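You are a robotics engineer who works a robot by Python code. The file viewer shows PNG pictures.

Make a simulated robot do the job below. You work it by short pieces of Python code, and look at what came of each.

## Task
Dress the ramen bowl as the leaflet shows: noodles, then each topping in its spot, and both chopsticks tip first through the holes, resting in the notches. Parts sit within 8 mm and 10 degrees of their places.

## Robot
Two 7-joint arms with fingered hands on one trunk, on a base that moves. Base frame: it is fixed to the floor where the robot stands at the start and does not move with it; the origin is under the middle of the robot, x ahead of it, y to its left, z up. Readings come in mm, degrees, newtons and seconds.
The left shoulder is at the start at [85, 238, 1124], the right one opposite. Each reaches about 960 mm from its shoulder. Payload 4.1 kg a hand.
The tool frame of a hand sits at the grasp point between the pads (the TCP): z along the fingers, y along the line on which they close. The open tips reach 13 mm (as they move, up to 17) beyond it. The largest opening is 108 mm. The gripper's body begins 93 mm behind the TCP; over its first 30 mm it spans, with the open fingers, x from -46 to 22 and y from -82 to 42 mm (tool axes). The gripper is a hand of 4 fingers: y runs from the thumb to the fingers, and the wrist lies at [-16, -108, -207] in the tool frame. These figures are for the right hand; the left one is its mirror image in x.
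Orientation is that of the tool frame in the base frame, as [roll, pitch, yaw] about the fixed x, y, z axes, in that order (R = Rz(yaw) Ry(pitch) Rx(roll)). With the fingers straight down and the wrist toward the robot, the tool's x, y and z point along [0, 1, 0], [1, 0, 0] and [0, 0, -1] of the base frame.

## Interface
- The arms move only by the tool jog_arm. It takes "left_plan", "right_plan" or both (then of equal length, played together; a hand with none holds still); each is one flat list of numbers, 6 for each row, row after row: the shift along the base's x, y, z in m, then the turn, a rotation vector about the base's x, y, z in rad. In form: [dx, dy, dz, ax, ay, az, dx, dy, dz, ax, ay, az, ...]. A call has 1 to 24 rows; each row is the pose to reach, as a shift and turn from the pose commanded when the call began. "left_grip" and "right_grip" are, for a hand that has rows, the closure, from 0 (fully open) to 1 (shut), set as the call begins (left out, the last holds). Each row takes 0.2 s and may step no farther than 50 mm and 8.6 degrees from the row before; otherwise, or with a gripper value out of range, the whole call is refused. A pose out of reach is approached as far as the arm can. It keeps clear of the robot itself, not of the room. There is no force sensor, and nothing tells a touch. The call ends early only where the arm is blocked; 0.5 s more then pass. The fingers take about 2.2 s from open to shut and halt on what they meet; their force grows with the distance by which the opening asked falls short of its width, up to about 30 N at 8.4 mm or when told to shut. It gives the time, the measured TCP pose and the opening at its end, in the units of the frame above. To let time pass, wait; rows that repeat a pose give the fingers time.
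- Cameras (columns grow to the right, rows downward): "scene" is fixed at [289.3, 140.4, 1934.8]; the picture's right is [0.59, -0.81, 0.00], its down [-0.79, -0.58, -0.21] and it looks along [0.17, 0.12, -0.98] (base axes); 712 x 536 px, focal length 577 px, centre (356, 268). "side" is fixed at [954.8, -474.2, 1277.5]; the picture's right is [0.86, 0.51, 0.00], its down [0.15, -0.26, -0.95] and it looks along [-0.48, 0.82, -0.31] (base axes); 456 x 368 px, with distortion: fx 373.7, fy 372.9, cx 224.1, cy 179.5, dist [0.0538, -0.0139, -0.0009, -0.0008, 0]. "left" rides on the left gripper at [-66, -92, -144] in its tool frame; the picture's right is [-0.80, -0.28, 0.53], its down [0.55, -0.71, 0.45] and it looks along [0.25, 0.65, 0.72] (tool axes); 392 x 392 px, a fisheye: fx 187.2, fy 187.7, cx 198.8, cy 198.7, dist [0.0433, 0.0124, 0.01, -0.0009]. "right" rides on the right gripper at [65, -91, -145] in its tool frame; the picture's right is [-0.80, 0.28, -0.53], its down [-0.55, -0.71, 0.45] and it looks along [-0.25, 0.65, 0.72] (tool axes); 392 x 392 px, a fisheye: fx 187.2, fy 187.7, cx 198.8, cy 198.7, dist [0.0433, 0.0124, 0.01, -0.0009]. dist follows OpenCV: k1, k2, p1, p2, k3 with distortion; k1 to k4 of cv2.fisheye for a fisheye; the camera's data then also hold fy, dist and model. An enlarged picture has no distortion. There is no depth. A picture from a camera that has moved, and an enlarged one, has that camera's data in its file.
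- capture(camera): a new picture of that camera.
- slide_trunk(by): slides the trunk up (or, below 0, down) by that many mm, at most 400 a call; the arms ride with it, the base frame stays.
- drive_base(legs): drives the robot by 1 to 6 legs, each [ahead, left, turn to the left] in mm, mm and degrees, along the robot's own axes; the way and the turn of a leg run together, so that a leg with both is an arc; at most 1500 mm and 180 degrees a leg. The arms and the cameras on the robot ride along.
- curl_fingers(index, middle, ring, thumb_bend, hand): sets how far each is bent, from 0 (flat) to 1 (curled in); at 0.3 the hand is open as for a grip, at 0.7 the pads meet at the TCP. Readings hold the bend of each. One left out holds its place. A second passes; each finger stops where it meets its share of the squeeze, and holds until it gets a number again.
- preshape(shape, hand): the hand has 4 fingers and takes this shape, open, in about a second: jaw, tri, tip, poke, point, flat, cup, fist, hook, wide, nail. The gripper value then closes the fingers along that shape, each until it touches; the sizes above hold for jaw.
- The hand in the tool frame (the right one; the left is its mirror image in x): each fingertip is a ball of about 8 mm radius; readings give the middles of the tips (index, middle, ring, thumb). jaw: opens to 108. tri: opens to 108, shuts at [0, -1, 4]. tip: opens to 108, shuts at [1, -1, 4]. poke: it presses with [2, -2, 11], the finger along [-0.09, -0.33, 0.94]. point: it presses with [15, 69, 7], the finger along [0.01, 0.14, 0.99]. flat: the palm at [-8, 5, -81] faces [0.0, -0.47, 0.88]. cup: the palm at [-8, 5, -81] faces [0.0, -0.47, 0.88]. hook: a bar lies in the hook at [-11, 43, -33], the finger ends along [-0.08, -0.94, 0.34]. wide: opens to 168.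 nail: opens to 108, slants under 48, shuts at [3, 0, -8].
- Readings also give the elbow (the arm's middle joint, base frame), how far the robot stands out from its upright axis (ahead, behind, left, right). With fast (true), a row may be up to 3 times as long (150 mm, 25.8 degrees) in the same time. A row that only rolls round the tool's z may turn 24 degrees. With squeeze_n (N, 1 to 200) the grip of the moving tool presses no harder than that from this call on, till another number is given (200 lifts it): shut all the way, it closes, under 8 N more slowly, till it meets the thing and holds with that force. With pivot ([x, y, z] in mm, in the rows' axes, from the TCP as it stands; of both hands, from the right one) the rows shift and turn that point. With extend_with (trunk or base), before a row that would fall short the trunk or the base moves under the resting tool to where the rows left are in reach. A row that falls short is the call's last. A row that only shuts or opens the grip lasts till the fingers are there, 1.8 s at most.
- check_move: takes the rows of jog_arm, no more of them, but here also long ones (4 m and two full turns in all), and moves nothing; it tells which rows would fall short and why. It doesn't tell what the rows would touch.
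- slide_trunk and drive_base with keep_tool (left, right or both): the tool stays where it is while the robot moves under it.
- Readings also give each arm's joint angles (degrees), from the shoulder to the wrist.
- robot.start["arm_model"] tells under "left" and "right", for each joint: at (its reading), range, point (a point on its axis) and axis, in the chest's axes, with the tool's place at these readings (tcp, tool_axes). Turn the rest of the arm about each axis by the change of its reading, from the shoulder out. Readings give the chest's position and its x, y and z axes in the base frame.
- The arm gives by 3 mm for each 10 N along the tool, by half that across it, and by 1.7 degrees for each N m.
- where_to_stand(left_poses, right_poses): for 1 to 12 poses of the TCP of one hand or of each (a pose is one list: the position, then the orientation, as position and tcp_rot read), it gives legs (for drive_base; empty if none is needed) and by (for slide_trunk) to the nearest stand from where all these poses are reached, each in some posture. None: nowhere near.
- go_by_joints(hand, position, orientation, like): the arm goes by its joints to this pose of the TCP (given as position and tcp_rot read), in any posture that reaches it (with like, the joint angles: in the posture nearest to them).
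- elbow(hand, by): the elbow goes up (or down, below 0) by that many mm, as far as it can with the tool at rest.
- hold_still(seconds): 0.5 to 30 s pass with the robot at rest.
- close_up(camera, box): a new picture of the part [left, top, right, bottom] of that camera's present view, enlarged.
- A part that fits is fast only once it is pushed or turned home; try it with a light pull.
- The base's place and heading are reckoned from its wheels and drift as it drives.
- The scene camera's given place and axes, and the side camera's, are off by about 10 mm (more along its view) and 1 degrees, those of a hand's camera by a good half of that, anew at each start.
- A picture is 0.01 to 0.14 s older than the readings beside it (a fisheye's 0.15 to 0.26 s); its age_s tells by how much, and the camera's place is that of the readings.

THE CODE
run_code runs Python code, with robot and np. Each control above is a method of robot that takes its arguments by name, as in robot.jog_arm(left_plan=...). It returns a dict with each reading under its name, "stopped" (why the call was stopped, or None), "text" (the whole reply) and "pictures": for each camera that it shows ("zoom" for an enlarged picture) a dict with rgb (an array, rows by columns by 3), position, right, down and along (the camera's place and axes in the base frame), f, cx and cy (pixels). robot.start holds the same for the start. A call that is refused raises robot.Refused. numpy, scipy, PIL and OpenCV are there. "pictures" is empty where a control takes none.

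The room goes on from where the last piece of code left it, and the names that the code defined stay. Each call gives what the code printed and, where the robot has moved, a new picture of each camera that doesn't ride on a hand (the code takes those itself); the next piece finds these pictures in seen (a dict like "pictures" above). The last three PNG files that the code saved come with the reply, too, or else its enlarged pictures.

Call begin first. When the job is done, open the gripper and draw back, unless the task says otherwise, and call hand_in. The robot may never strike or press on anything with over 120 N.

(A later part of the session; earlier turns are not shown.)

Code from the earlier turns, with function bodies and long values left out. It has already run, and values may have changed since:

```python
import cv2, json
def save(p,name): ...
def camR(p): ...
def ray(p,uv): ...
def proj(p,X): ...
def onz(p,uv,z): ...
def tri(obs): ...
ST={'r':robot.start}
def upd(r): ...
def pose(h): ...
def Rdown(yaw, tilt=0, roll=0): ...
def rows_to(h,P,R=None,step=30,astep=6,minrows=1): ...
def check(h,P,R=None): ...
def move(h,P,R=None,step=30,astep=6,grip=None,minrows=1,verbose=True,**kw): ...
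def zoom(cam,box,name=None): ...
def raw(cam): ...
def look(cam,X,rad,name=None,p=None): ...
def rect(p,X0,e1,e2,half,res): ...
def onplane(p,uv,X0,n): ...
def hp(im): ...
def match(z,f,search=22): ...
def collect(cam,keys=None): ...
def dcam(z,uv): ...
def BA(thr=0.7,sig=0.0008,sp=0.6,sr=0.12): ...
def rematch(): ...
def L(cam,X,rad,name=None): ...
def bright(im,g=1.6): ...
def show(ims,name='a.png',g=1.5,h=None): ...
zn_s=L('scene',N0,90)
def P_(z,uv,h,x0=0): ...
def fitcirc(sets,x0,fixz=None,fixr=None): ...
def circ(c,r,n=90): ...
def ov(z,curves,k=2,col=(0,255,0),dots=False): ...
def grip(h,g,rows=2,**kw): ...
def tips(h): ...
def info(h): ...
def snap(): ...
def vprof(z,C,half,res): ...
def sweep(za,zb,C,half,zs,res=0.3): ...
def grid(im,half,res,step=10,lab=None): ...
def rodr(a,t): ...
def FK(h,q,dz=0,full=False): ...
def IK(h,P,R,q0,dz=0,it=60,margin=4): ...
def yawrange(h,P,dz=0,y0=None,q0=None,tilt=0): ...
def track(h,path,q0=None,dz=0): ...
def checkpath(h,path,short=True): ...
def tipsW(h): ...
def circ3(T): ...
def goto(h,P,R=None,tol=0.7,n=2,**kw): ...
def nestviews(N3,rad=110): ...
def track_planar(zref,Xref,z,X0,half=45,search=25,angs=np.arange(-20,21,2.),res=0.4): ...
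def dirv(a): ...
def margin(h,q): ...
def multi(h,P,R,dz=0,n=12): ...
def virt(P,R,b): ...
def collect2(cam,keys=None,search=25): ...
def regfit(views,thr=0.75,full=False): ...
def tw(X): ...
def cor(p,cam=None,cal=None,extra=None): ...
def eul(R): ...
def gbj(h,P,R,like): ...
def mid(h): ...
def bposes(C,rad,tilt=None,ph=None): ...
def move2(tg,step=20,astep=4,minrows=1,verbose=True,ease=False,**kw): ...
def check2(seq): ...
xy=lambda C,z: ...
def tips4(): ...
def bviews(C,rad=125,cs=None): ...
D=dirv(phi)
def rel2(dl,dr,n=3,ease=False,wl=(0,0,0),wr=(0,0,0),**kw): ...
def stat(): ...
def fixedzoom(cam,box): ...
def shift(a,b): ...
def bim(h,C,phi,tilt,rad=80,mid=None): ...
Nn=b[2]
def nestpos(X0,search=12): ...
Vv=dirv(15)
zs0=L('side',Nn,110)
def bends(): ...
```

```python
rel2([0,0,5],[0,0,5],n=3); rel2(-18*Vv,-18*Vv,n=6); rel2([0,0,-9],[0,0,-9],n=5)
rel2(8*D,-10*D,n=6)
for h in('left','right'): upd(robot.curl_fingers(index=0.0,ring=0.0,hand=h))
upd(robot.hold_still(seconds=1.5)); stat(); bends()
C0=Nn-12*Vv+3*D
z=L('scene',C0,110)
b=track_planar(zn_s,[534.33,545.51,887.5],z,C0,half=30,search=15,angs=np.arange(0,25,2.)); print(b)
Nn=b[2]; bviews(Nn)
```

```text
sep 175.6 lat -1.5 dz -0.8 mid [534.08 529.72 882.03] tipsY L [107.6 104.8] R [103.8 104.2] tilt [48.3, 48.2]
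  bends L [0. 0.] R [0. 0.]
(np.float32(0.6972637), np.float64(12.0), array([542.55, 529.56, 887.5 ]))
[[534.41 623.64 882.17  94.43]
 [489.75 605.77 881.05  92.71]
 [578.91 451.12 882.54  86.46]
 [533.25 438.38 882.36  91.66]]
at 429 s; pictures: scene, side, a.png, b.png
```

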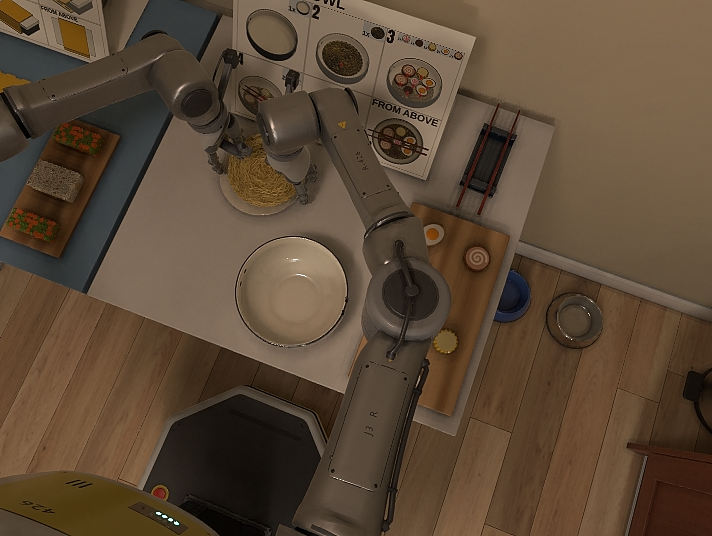

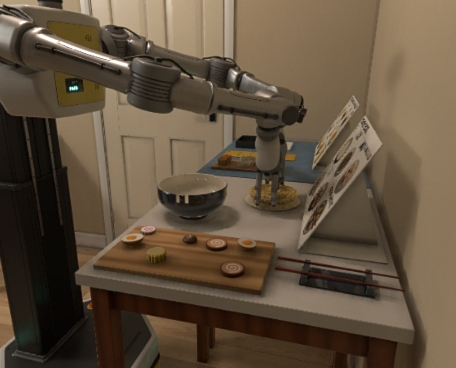

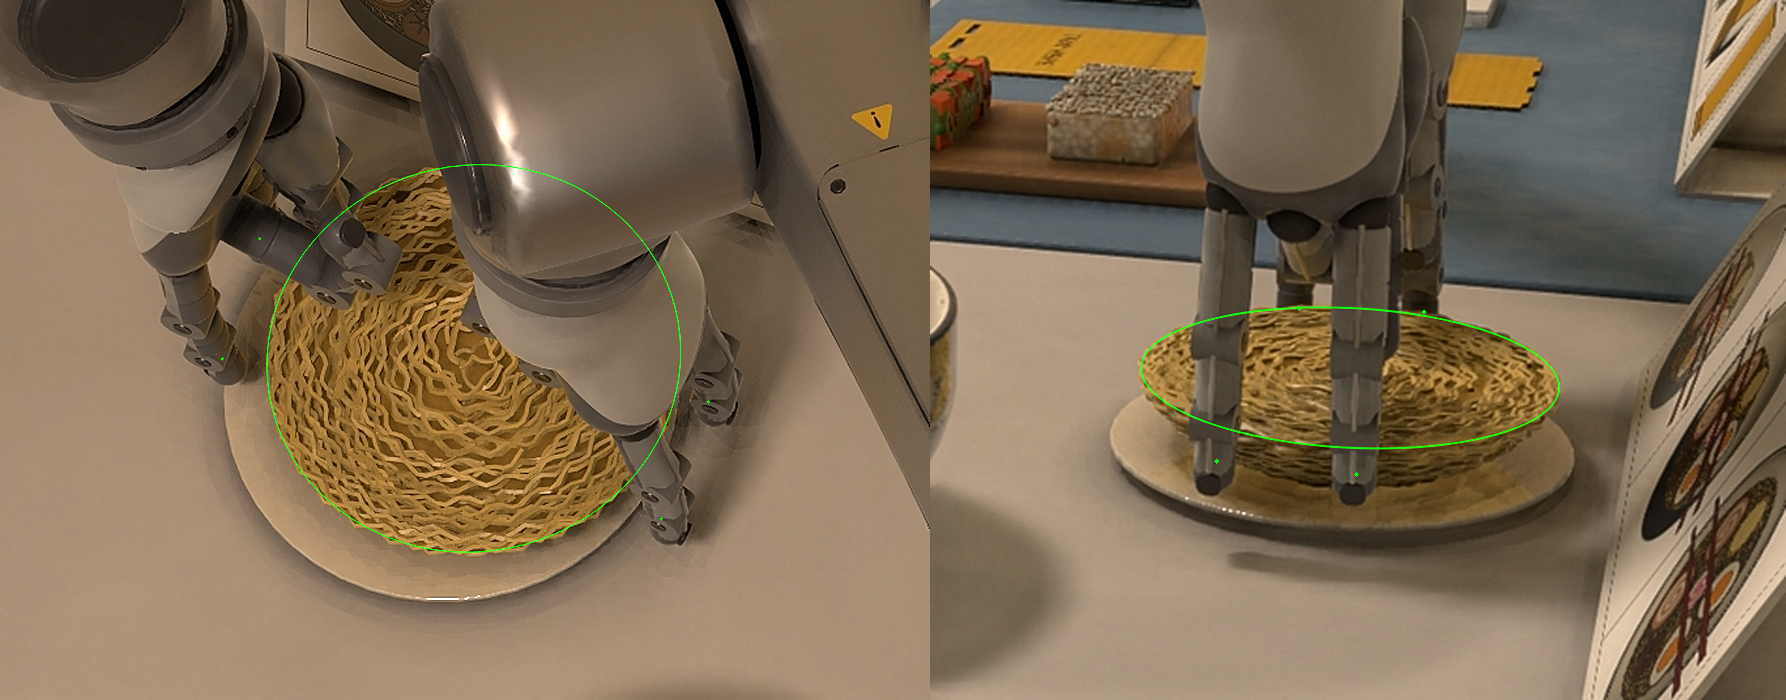

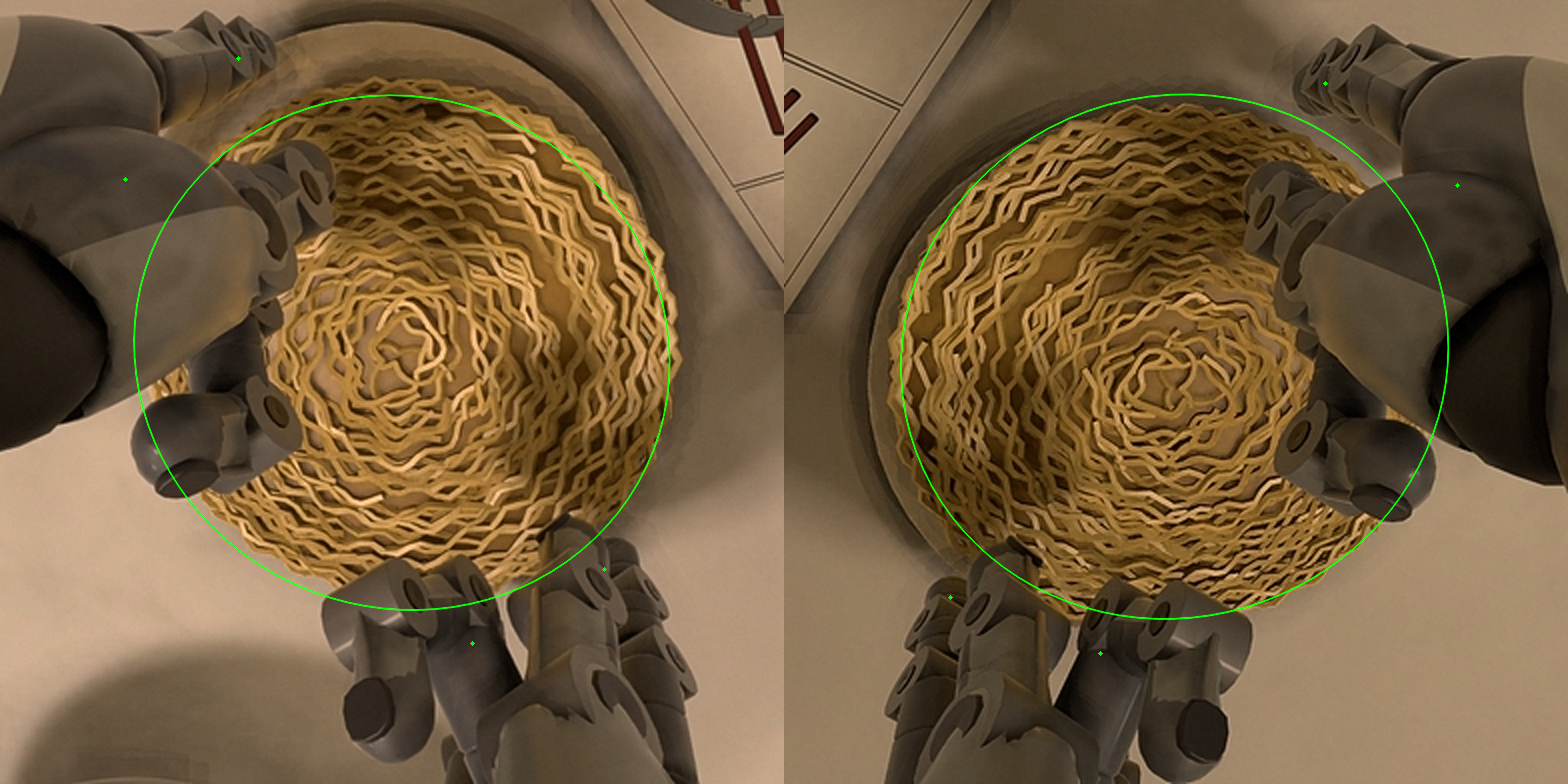

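```python
TILT=48.5
MID={'left':np.array([11.,105,-26.]),'right':np.array([-11.,105,-26.])}
Cg=xy(Nn+2*Vv+1*D,880.5)
move2(bposes(Cg,87),step=3); move2(bposes(Cg,85),step=3); stat()
T=tips4(); e=T[:2].mean(0)-T[2:].mean(0); s=(e@D-155)/2
rel2(-s*D,s*D,n=5); stat(); bends()
for nb in(0.03,0.055):
    for h in('left','right'): upd(robot.curl_fingers(index=nb,ring=nb,hand=h))
    stat(); bends()
rel2([0,0,12],[0,0,12],n=6); stat()
upd(robot.hold_still(seconds=5)); stat(); bends()
bviews(Nn+[0,0,12])
```

```text
left err [-0.98  0.49 -0.21] rot [-0.29 -0.08  0.  ] J [ 66.  41. -71.  62. -89.  71. -58.]
right err [ 1.68  1.03 -1.21] rot [ 0.02  0.32 -0.  ] J [ 75.  15. -74.  43. -90.  71. -52.]
left err [-0.1   0.22  0.69] rot [0.14 0.25 0.1 ] J [ 67.  40. -71.  62. -89.  72. -58.]
right err [-0.5   0.4  -0.71] rot [-0.09 -0.44 -0.  ] J [ 75.  15. -74.  44. -91.  71. -50.]
sep 172.3 lat 0.1 dz 1.3 mid [543.79 532.92 881.6 ] tipsY L [107.6 104.8] R [103.8 104.2] tilt [48.3, 48.3]
sep 159.4 lat -0.6 dz 0.2 mid [543.74 531.8  881.57] tipsY L [107.6 106.2] R [105.3 107.3] tilt [48.1, 48.2]
  bends L [0. 0.] R [0. 0.]
sep 152.9 lat 0.1 dz -1.5 mid [544.53 528.85 882.03] tipsY L [ 99.7 100.9] R [104. 104.] tilt [47.8, 47.7]
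  bends L [0.04 0.03] R [0.   0.01]
sep 157.8 lat -1.3 dz -1.9 mid [545.48 530.88 882.23] tipsY L [104.1 102.4] R [102.9 106.7] tilt [47.6, 47.5]
  bends L [0.   0.03] R [0. 0.]
sep 163.1 lat -14.9 dz -0.7 mid [542.21 525.27 893.6 ] tipsY L [104.1 101. ] R [107.5 111.1] tilt [47.8, 47.7]
sep 163.1 lat -15.8 dz -1.4 mid [542.14 525.01 893.85] tipsY L [104.1 101. ] R [106.7 111.1] tilt [47.8, 47.7]
  bends L [0.   0.04] R [0. 0.]
[[548.38 614.12 893.67  84.76]
 [509.   597.5  892.64  75.78]
 [572.27 450.46 896.12  84.5 ]
 [538.9  437.94 892.96  91.69]]
at 444 s; pictures: scene, side, a.png, b.png
```

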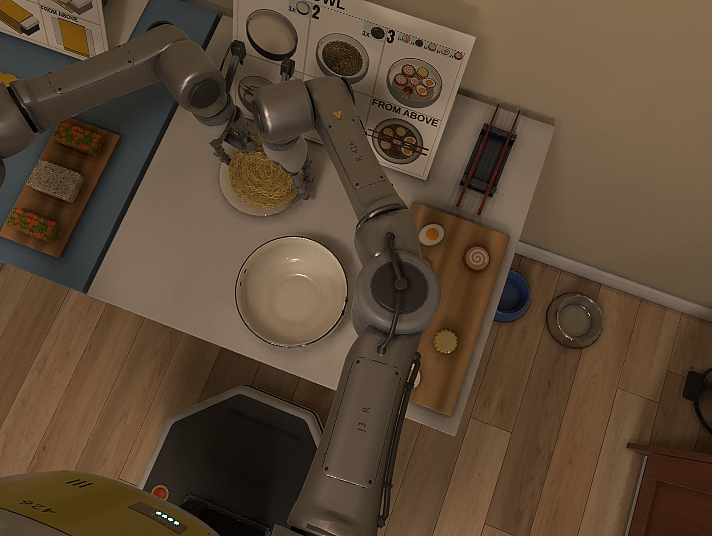

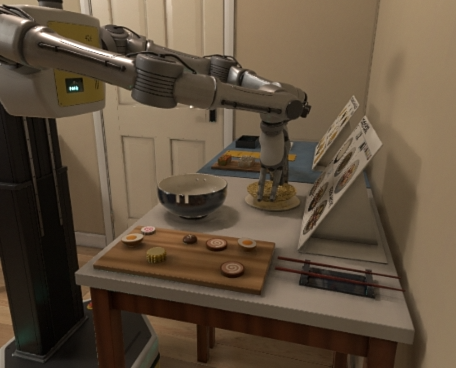

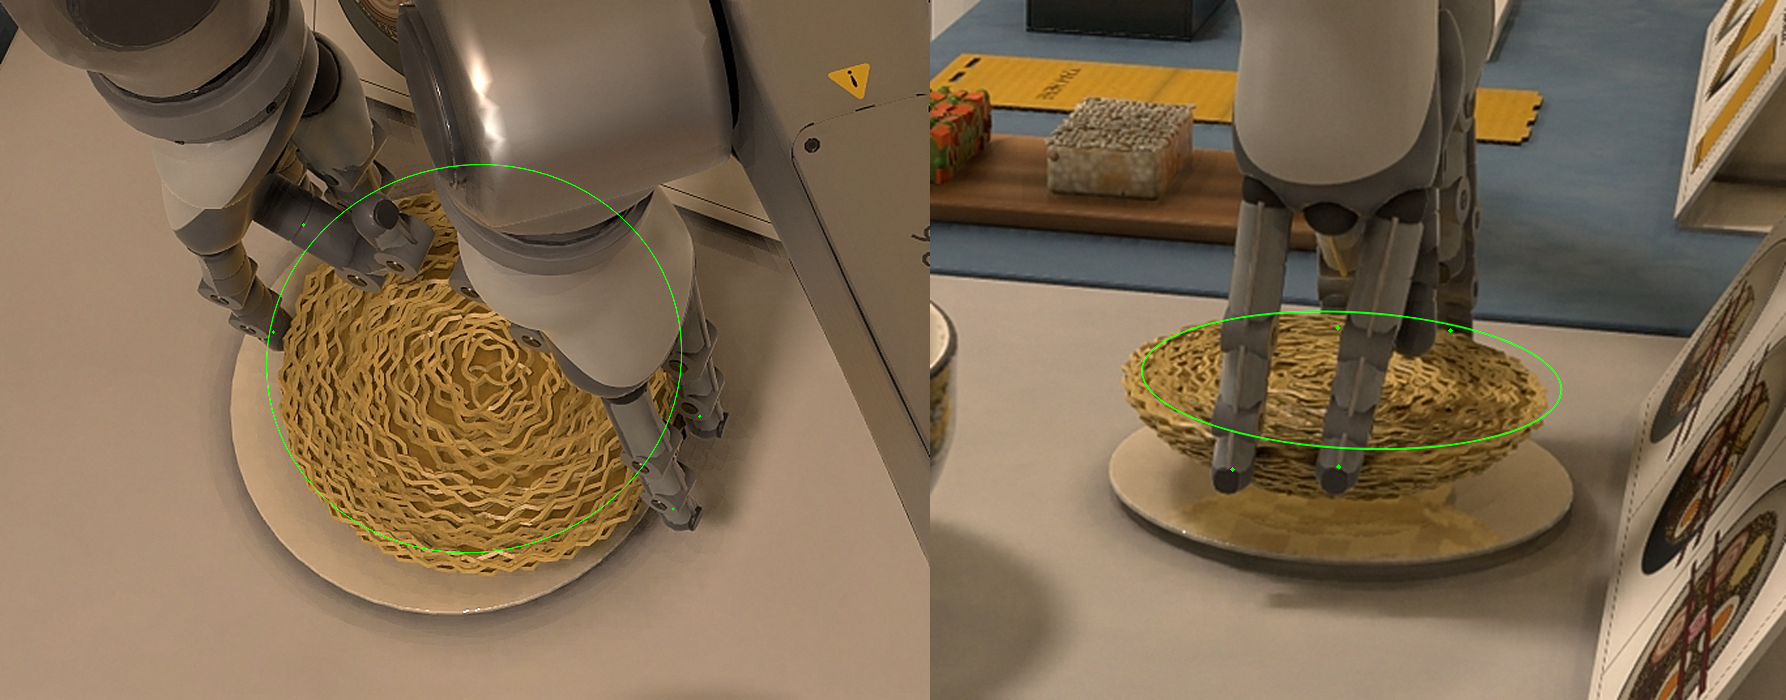

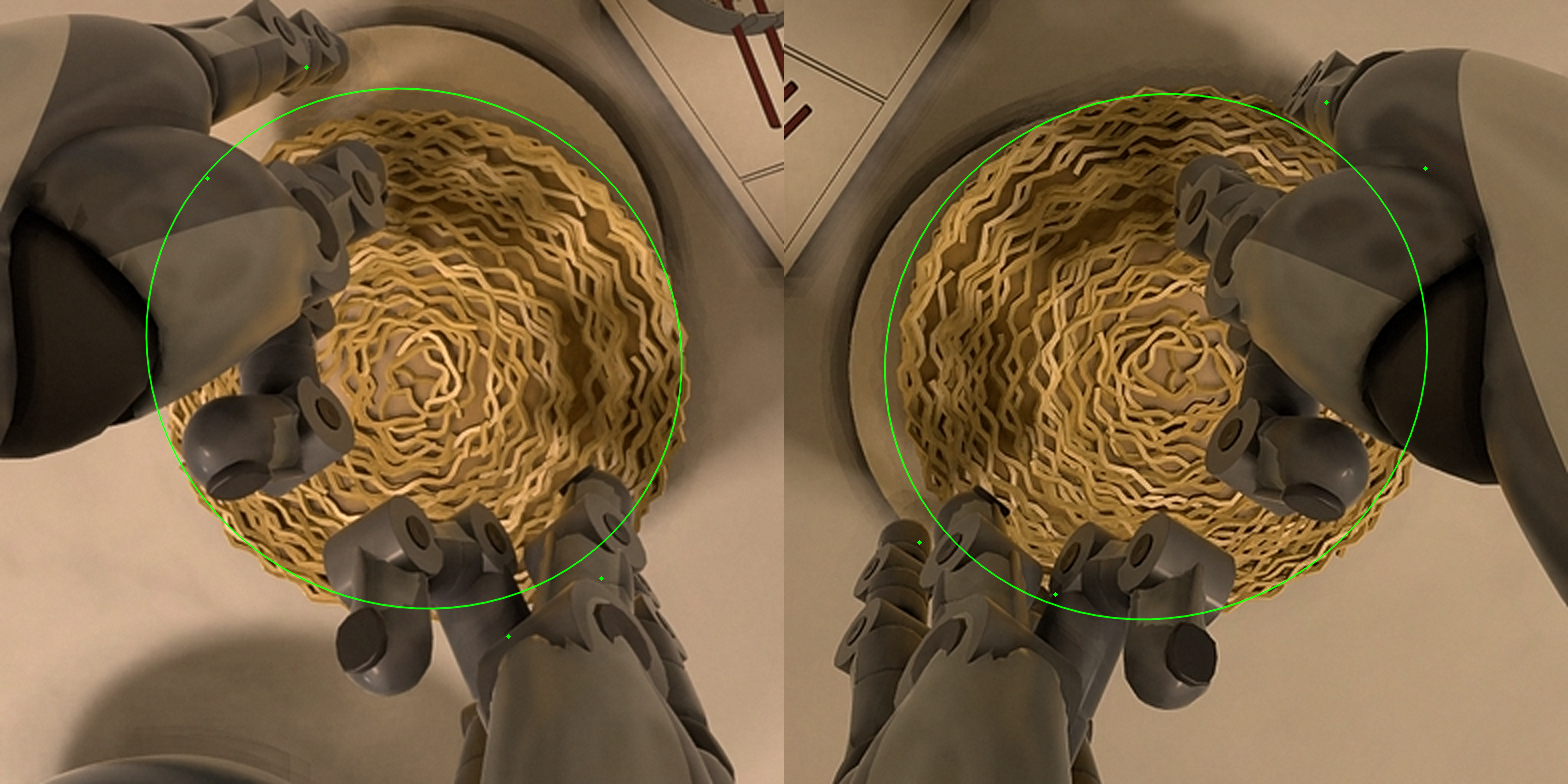

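```python
rel2([0,0,-11],[0,0,-11],n=6)
rel2(9*D,-13*D,n=6)
for h in('left','right'): upd(robot.curl_fingers(index=0.0,ring=0.0,hand=h))
upd(robot.hold_still(seconds=1.5)); stat(); bends()
z=L('scene',Nn,110)
b=track_planar(zn_s,[534.33,545.51,887.5],z,Nn,half=30,search=15,angs=np.arange(-6,25,2.)); print(b)
Nn=b[2]
Cg=xy(Nn+2*Vv+1*D,880.5)
move2(bposes(Cg,88),step=3); move2(bposes(Cg,85),step=3); stat()
T=tips4(); e=T[:2].mean(0)-T[2:].mean(0); s=(e@D-161.5)/2
rel2(-s*D,s*D,n=4,squeeze_n=8); stat(); bends(); print(tips('left')[[0,2]],tips('right')[[0,2]])
bviews(Nn)
```

```text
sep 175.6 lat 0.6 dz 1.6 mid [544.38 529.33 882.29] tipsY L [103.7 106.3] R [103.9 105.4] tilt [48.4, 48.3]
  bends L [0. 0.] R [0. 0.]
(np.float32(0.85185134), np.float64(-4.0), array([539.57, 530.62, 887.5 ]))
left err [-0.24  0.66 -1.11] rot [ 0.44 -0.09 -0.1 ] J [ 66.  41. -71.  63. -89.  71. -58.]
right err [-0.2  -0.46  0.69] rot [ 0.24 -0.14 -0.2 ] J [ 75.  16. -74.  45. -91.  71. -50.]
left err [ 2.58 -1.24  1.69] rot [-0.24 -0.27 -0.  ] J [ 66.  41. -71.  63. -89.  71. -57.]
right err [1.78 0.84 0.29] rot [-0.13  0.48  0.2 ] J [ 75.  15. -74.  43. -90.  71. -51.]
sep 168.1 lat -0.1 dz 0.4 mid [543.36 531.76 881.76] tipsY L [103.7 106.3] R [103.9 105.4] tilt [48.8, 48.5]
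sep 163.7 lat 0.1 dz -1.4 mid [541.44 532.12 881.22] tipsY L [103.7 106.3] R [103.9 105.4] tilt [48.9, 48.5]
  bends L [0. 0.] R [0. 0.]
[[-12.2 103.7 -26.9]
 [ 35.  106.3 -26. ]] [[ 13.3 103.9 -26.9]
 [-34.9 105.4 -26.3]]
[[543.14 616.81 881.7   86.27]
 [497.29 605.51 879.31  86.  ]
 [585.86 459.67 882.49  84.71]
 [539.48 446.5  881.39  84.11]]
at 455 s; pictures: scene, side, a.png, b.png
```

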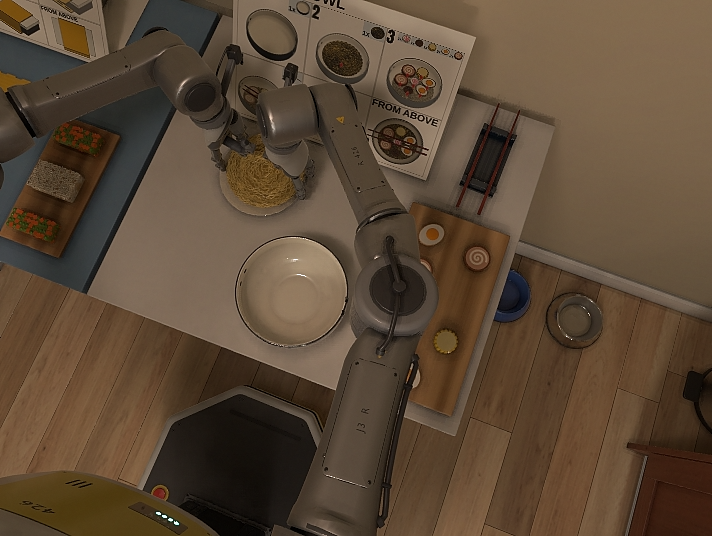

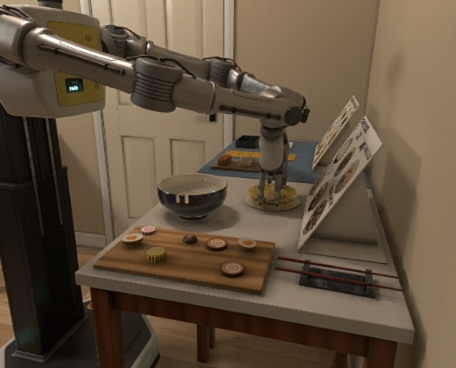

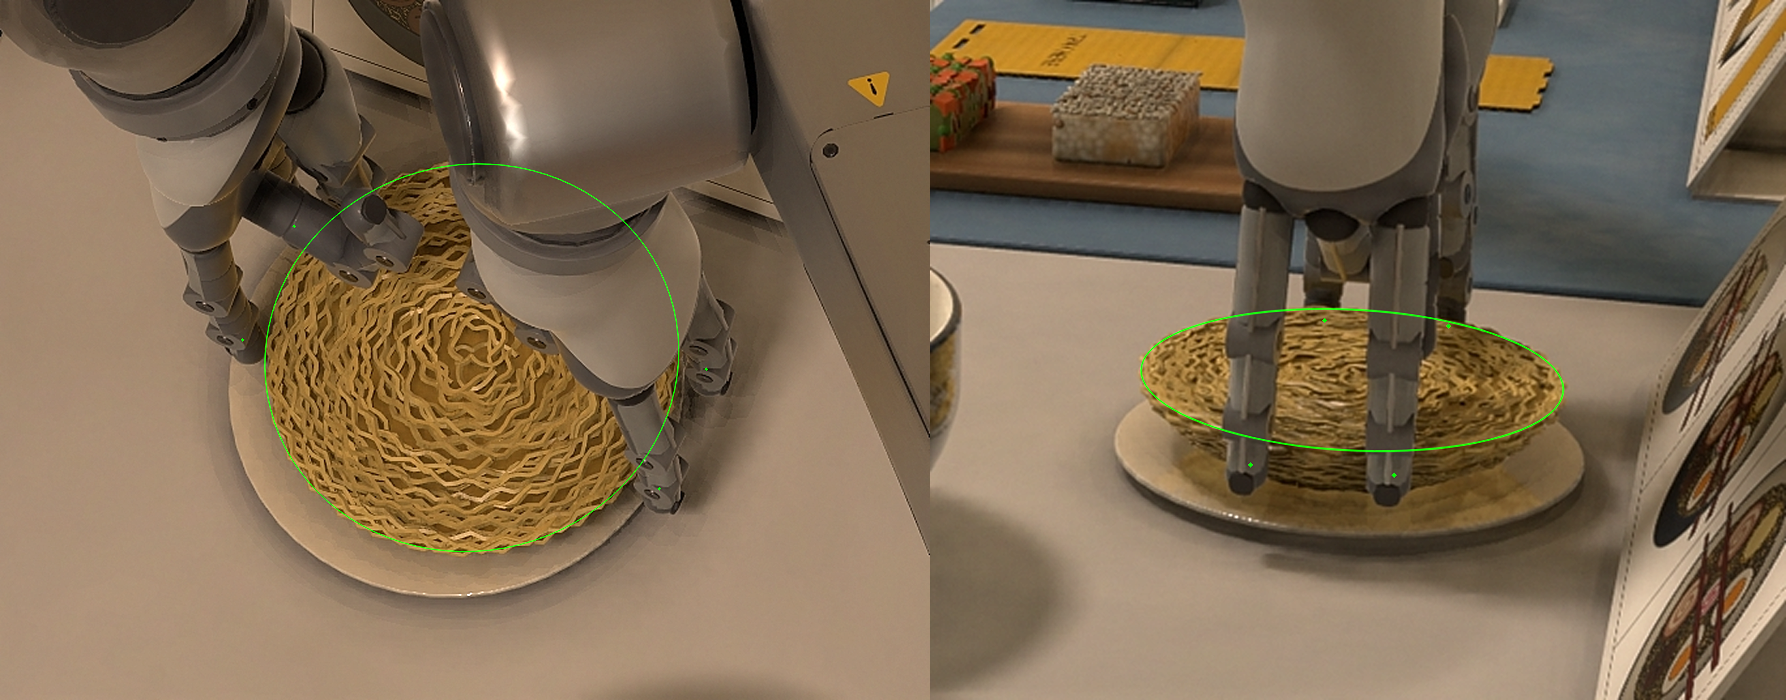

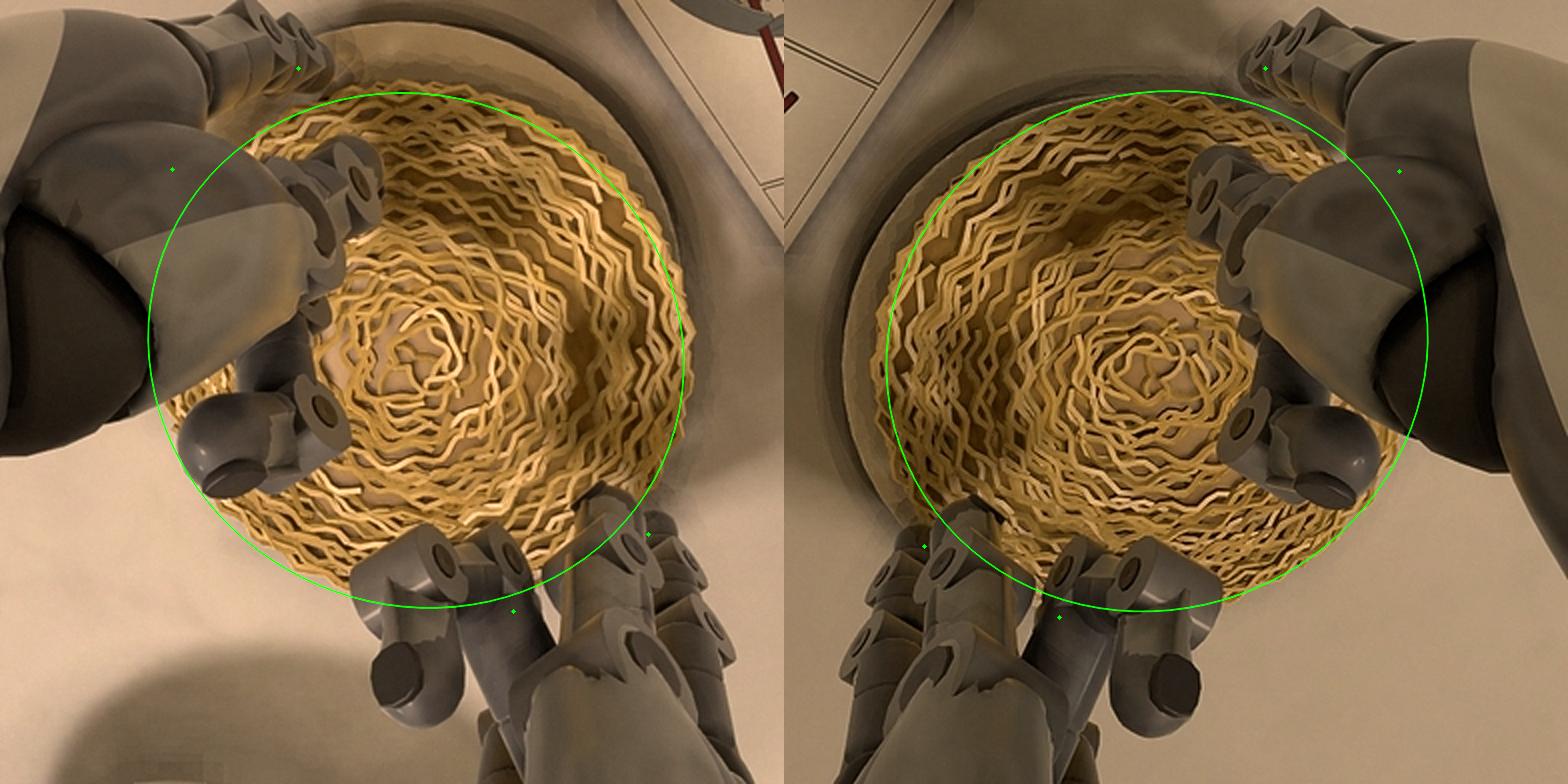

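```python
for nb in(0.025,0.05,0.075):
    for h in('right','left'): upd(robot.curl_fingers(index=nb,ring=nb,hand=h))
    stat(); bends()
rel2([0,0,12],[0,0,12],n=6); stat()
za=L('side',Nn+[0,0,12],110)
upd(robot.hold_still(seconds=8)); stat(); bends(); print(tips('left')[[0,2]],tips('right')[[0,2]])
zb=L('side',Nn+[0,0,12],110); print('creep px',np.abs(cv2.GaussianBlur(za['rgb'].astype(float)-zb['rgb'],(0,0),1.5)).mean(), shift(za,zb))
bviews(Nn+[0,0,12])
```

```text
sep 158.5 lat -0.7 dz -0.8 mid [541.08 532.26 881.28] tipsY L [102.1 106.3] R [102.6 102.9] tilt [48.8, 48.4]
  bends L [0.01 0.  ] R [0.02 0.02]
sep 155.7 lat -0.5 dz -0.5 mid [541.22 534.19 880.87] tipsY L [102.6 103.7] R [ 98.7 100.2] tilt [48.7, 48.2]
  bends L [0.   0.01] R [0.04 0.04]
sep 154.4 lat -1.9 dz 0.8 mid [539.42 536.43 881.38] tipsY L [103.  105.3] R [100.1  98.4] tilt [48.3, 48.3]
  bends L [0. 0.] R [0.03 0.06]
sep 155.2 lat -2.8 dz 0.2 mid [539.64 536.46 893.31] tipsY L [103.  105.3] R [99.1 98.3] tilt [48.6, 48.3]
sep 151.6 lat -1.8 dz -1.3 mid [538.21 539.95 894.02] tipsY L [105.2 109. ] R [93.3 94.4] tilt [48.8, 48.3]
  bends L [0. 0.] R [0.08 0.09]
[[-15.2 105.2 -28.7]
 [ 37.7 109.  -28.5]] [[ 11.9  93.3 -17.1]
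 [-36.3  94.4 -14.3]]
creep px 2.822945577261788 (0, 0, 0.5)
[[545.32 619.04 894.85  88.61]
 [493.59 607.71 891.86  89.76]
 [580.41 472.18 895.99  71.29]
 [533.53 460.85 893.39  70.03]]
at 472 s; pictures: scene, side, a.png, b.png
```

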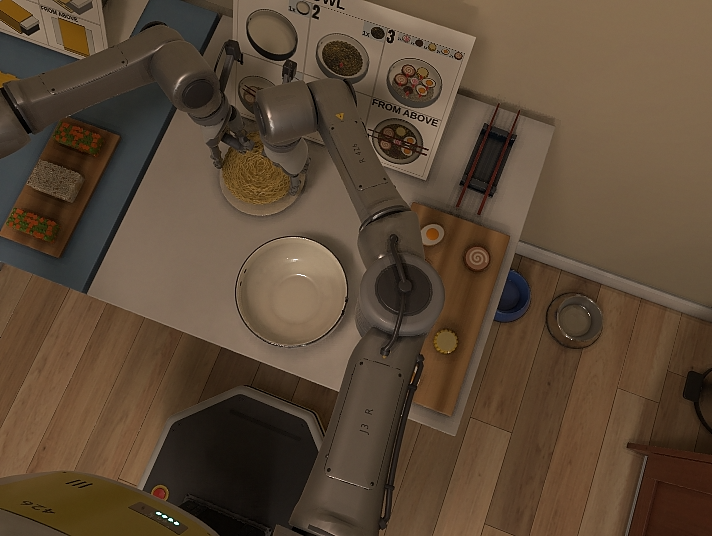

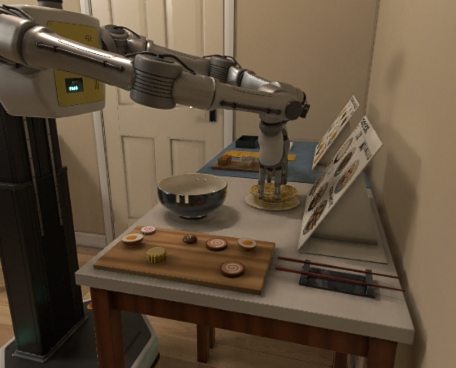

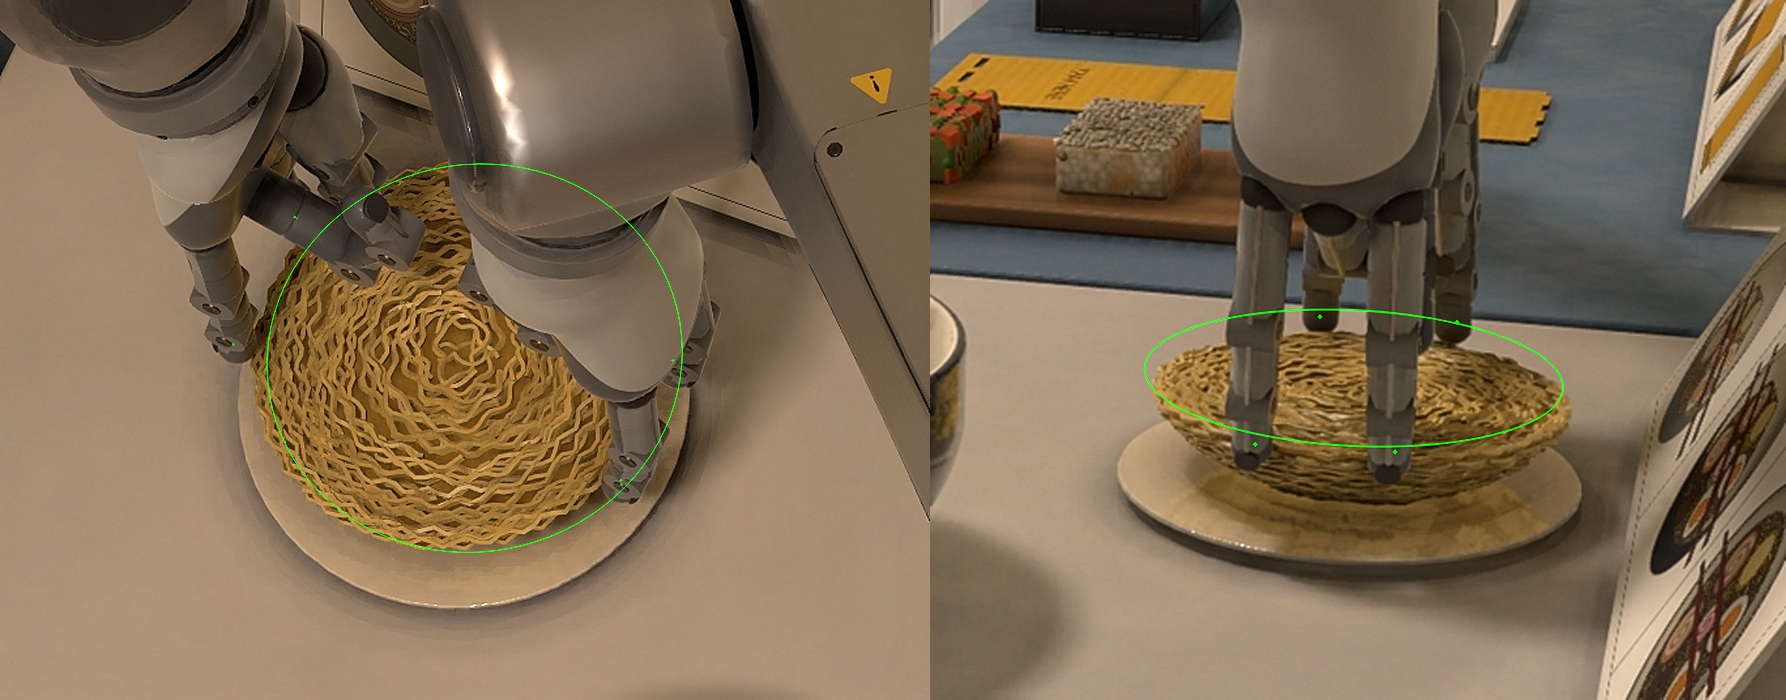

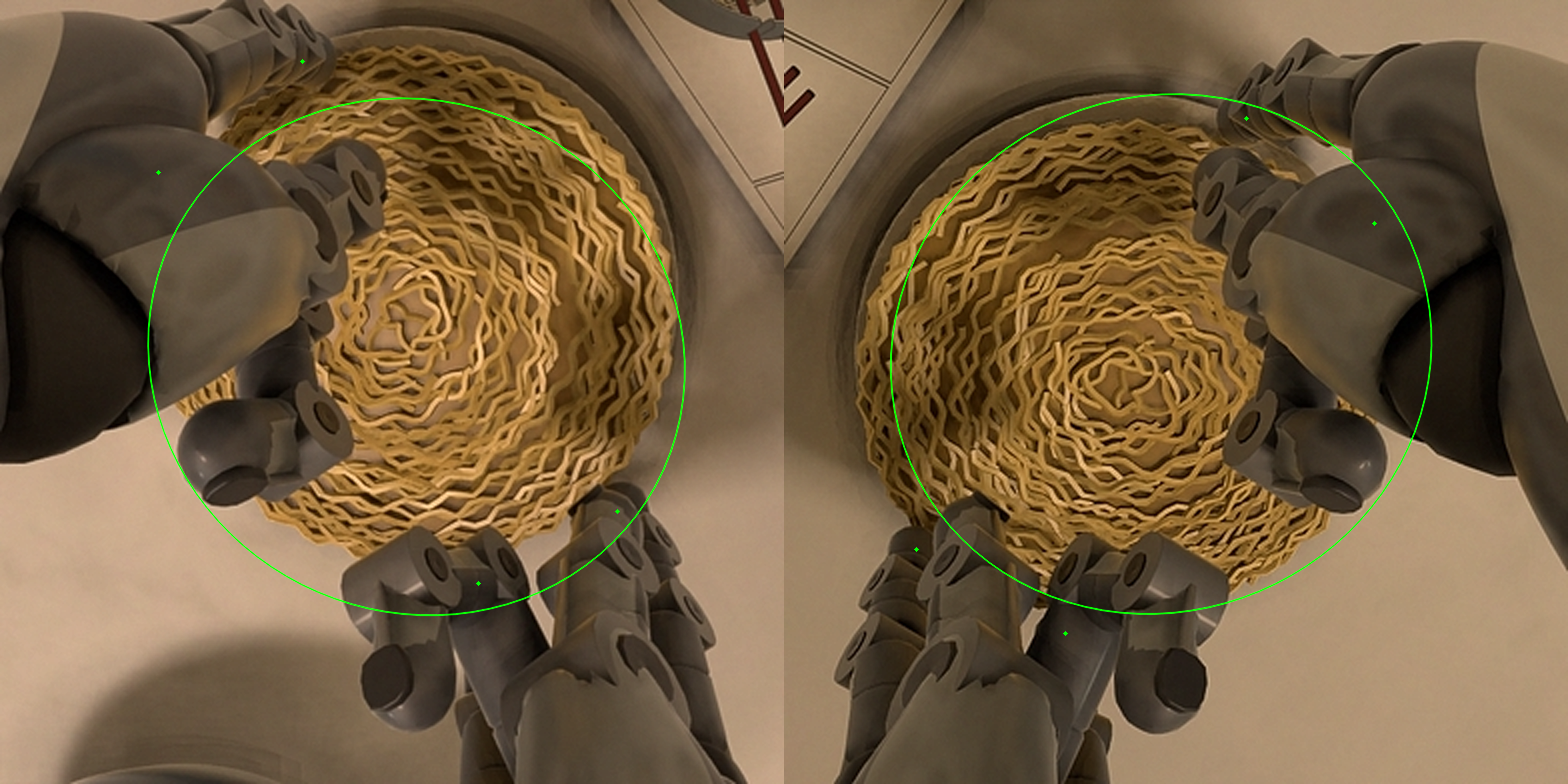

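```python
rel2([0,0,-11],[0,0,-11],n=6)
rel2(12*D,-16*D,n=6)
for h in('left','right'): upd(robot.curl_fingers(index=0.0,ring=0.0,hand=h))
for h in('left','right'): upd(robot.curl_fingers(index=0.035,ring=0.04,hand=h))
upd(robot.hold_still(seconds=1.0)); stat(); bends()
MID={h:mid(h) for h in('left','right')}; print(MID)
z=L('scene',Nn,110)
b=track_planar(zn_s,[534.33,545.51,887.5],z,Nn,half=30,search=15,angs=np.arange(-10,15,2.)); print(b)
Nn=b[2]
TILT=46.5
Cg=xy(Nn+2*Vv+0.5*D,880.)
move2(bposes(Cg,88),step=3,astep=0.7); move2(bposes(Cg,85),step=3); stat()
T=tips4(); e=T[:2].mean(0)-T[2:].mean(0); s=(e@D-161.5)/2
rel2(-s*D,s*D,n=4); 
for h in('left','right'): upd(robot.jog_arm(**{h+'_plan':[0.]*6},squeeze_n=18))
stat(); bends(); print(tips('left')[[0,2]],tips('right')[[0,2]])
bviews(Nn)
```

```text
sep 185.6 lat -1.4 dz -1.4 mid [541.29 532.4  881.38] tipsY L [103.9 105.9] R [ 95.2 106.7] tilt [48.9, 48.5]
  bends L [0. 0.] R [0.06 0.  ]
{'left': array([ 10.85, 104.9 , -25.9 ]), 'right': array([-11.6 , 100.95, -21.8 ])}
(np.float32(0.8837193), np.float64(-8.0), array([540.26, 538.05, 887.5 ]))
left err [0.78 0.53 0.24] rot [-0.15  0.17  0.4 ] J [ 67.  41. -72.  62. -90.  72. -57.]
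right err [0.54 0.45 0.48] rot [-0.24  0.14  0.  ] J [ 76.  14. -75.  42. -91.  72. -51.]
left err [ 0.91 -0.67  1.04] rot [ 0.15 -0.17  0.  ] J [ 67.  40. -72.  62. -90.  72. -57.]
right err [ 0.21 -0.75  0.48] rot [ 0.05 -0.19  0.  ] J [ 76.  13. -75.  42. -91.  72. -50.]
sep 170.0 lat -0.8 dz 0.5 mid [542.73 538.44 880.89] tipsY L [103.9 105.9] R [ 94.9 106.7] tilt [46.4, 46.5]
sep 161.7 lat -0.8 dz 1.5 mid [543.01 536.29 880.6 ] tipsY L [ 99.4 104. ] R [102.4 103.5] tilt [46.3, 46.4]
  bends L [0.02 0.  ] R [0.02 0.01]
[[-11.9  99.4 -21.8]
 [ 35.  104.  -24.6]] [[ 11.9 102.4 -24.6]
 [-34.5 103.5 -22.4]]
[[545.78 618.01 882.14  80.14]
 [499.12 610.98 880.59  83.72]
 [586.08 463.69 881.03  87.35]
 [541.05 452.49 878.64  85.57]]
at 485 s; pictures: scene, side, a.png, b.png
```

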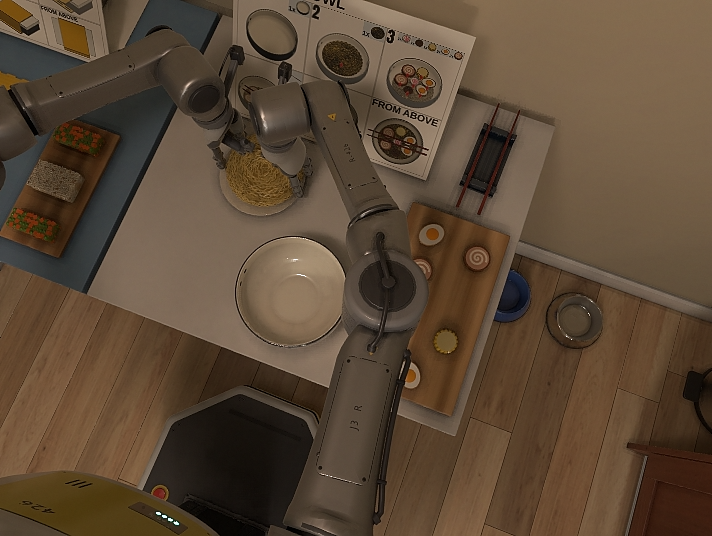

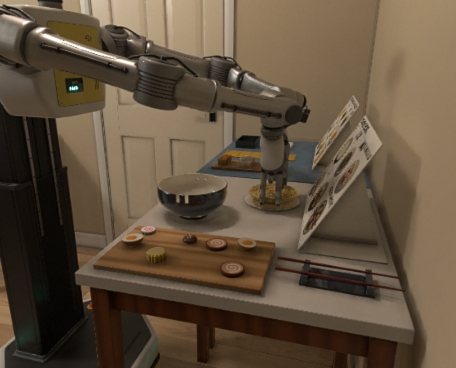

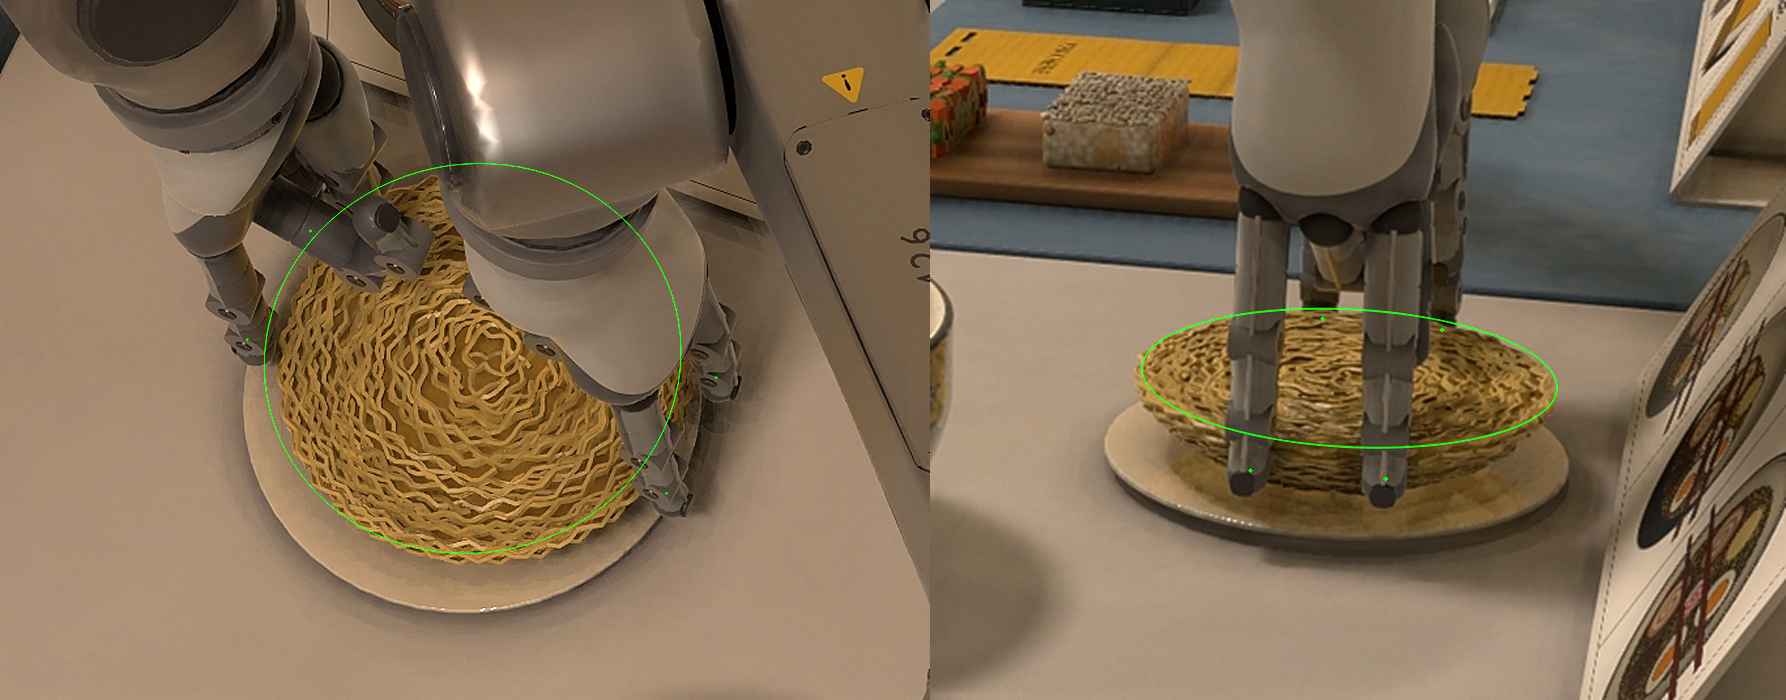

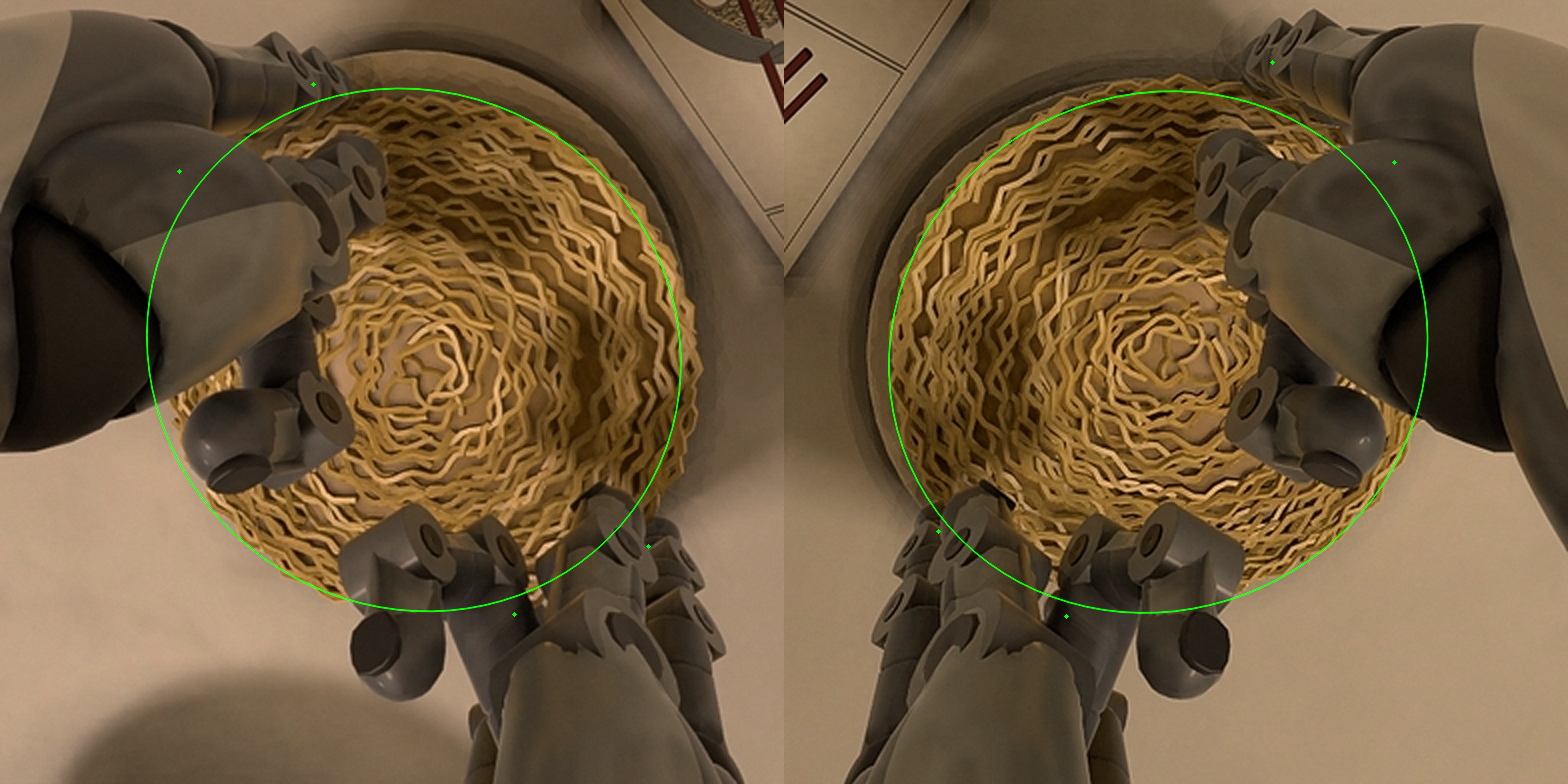

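```python
rel2(12*D,-12*D,n=3); rel2(30*D+[0,0,45],-30*D+[0,0,45],n=5)
for h in('left','right'): upd(robot.jog_arm(**{h+'_plan':[0.]*6},squeeze_n=200))
for h in('left','right'): upd(robot.curl_fingers(index=0.16,ring=0.16,hand=h))
upd(robot.hold_still(seconds=1)); bends(); print(tips('left')[[0,2]].tolist(),tips('right')[[0,2]].tolist())
for h in('left','right'): upd(robot.curl_fingers(index=0.04,ring=0.045,hand=h))
upd(robot.hold_still(seconds=1)); bends(); print(tips('left')[[0,2]].tolist(),tips('right')[[0,2]].tolist())
z=L('scene',Nn,110)
b=track_planar(zn_s,[534.33,545.51,887.5],z,Nn,half=35,search=15,angs=np.arange(-16,15,2.)); print(b); Nn=b[2]
show([L('scene',Nn+[0,0,50],170),raw('left'),raw('right')],'a.png',h=600)
```

```text
bends L [0.16 0.16] R [0.15 0.16]
[[-11.2, 83.6, -8.6], [29.5, 84.7, -8.9]] [[10.2, 85.0, -8.2], [-30.8, 83.4, -9.4]]
  bends L [0.03 0.04] R [0.03 0.04]
[[-12.2, 98.1, -20.3], [34.2, 101.2, -20.5]] [[12.1, 99.1, -20.1], [-33.7, 99.5, -21.0]]
(np.float32(0.95700806), np.float64(-8.0), array([540.7 , 532.58, 887.5 ]))
at 496 s; pictures: scene, side, a.png
```

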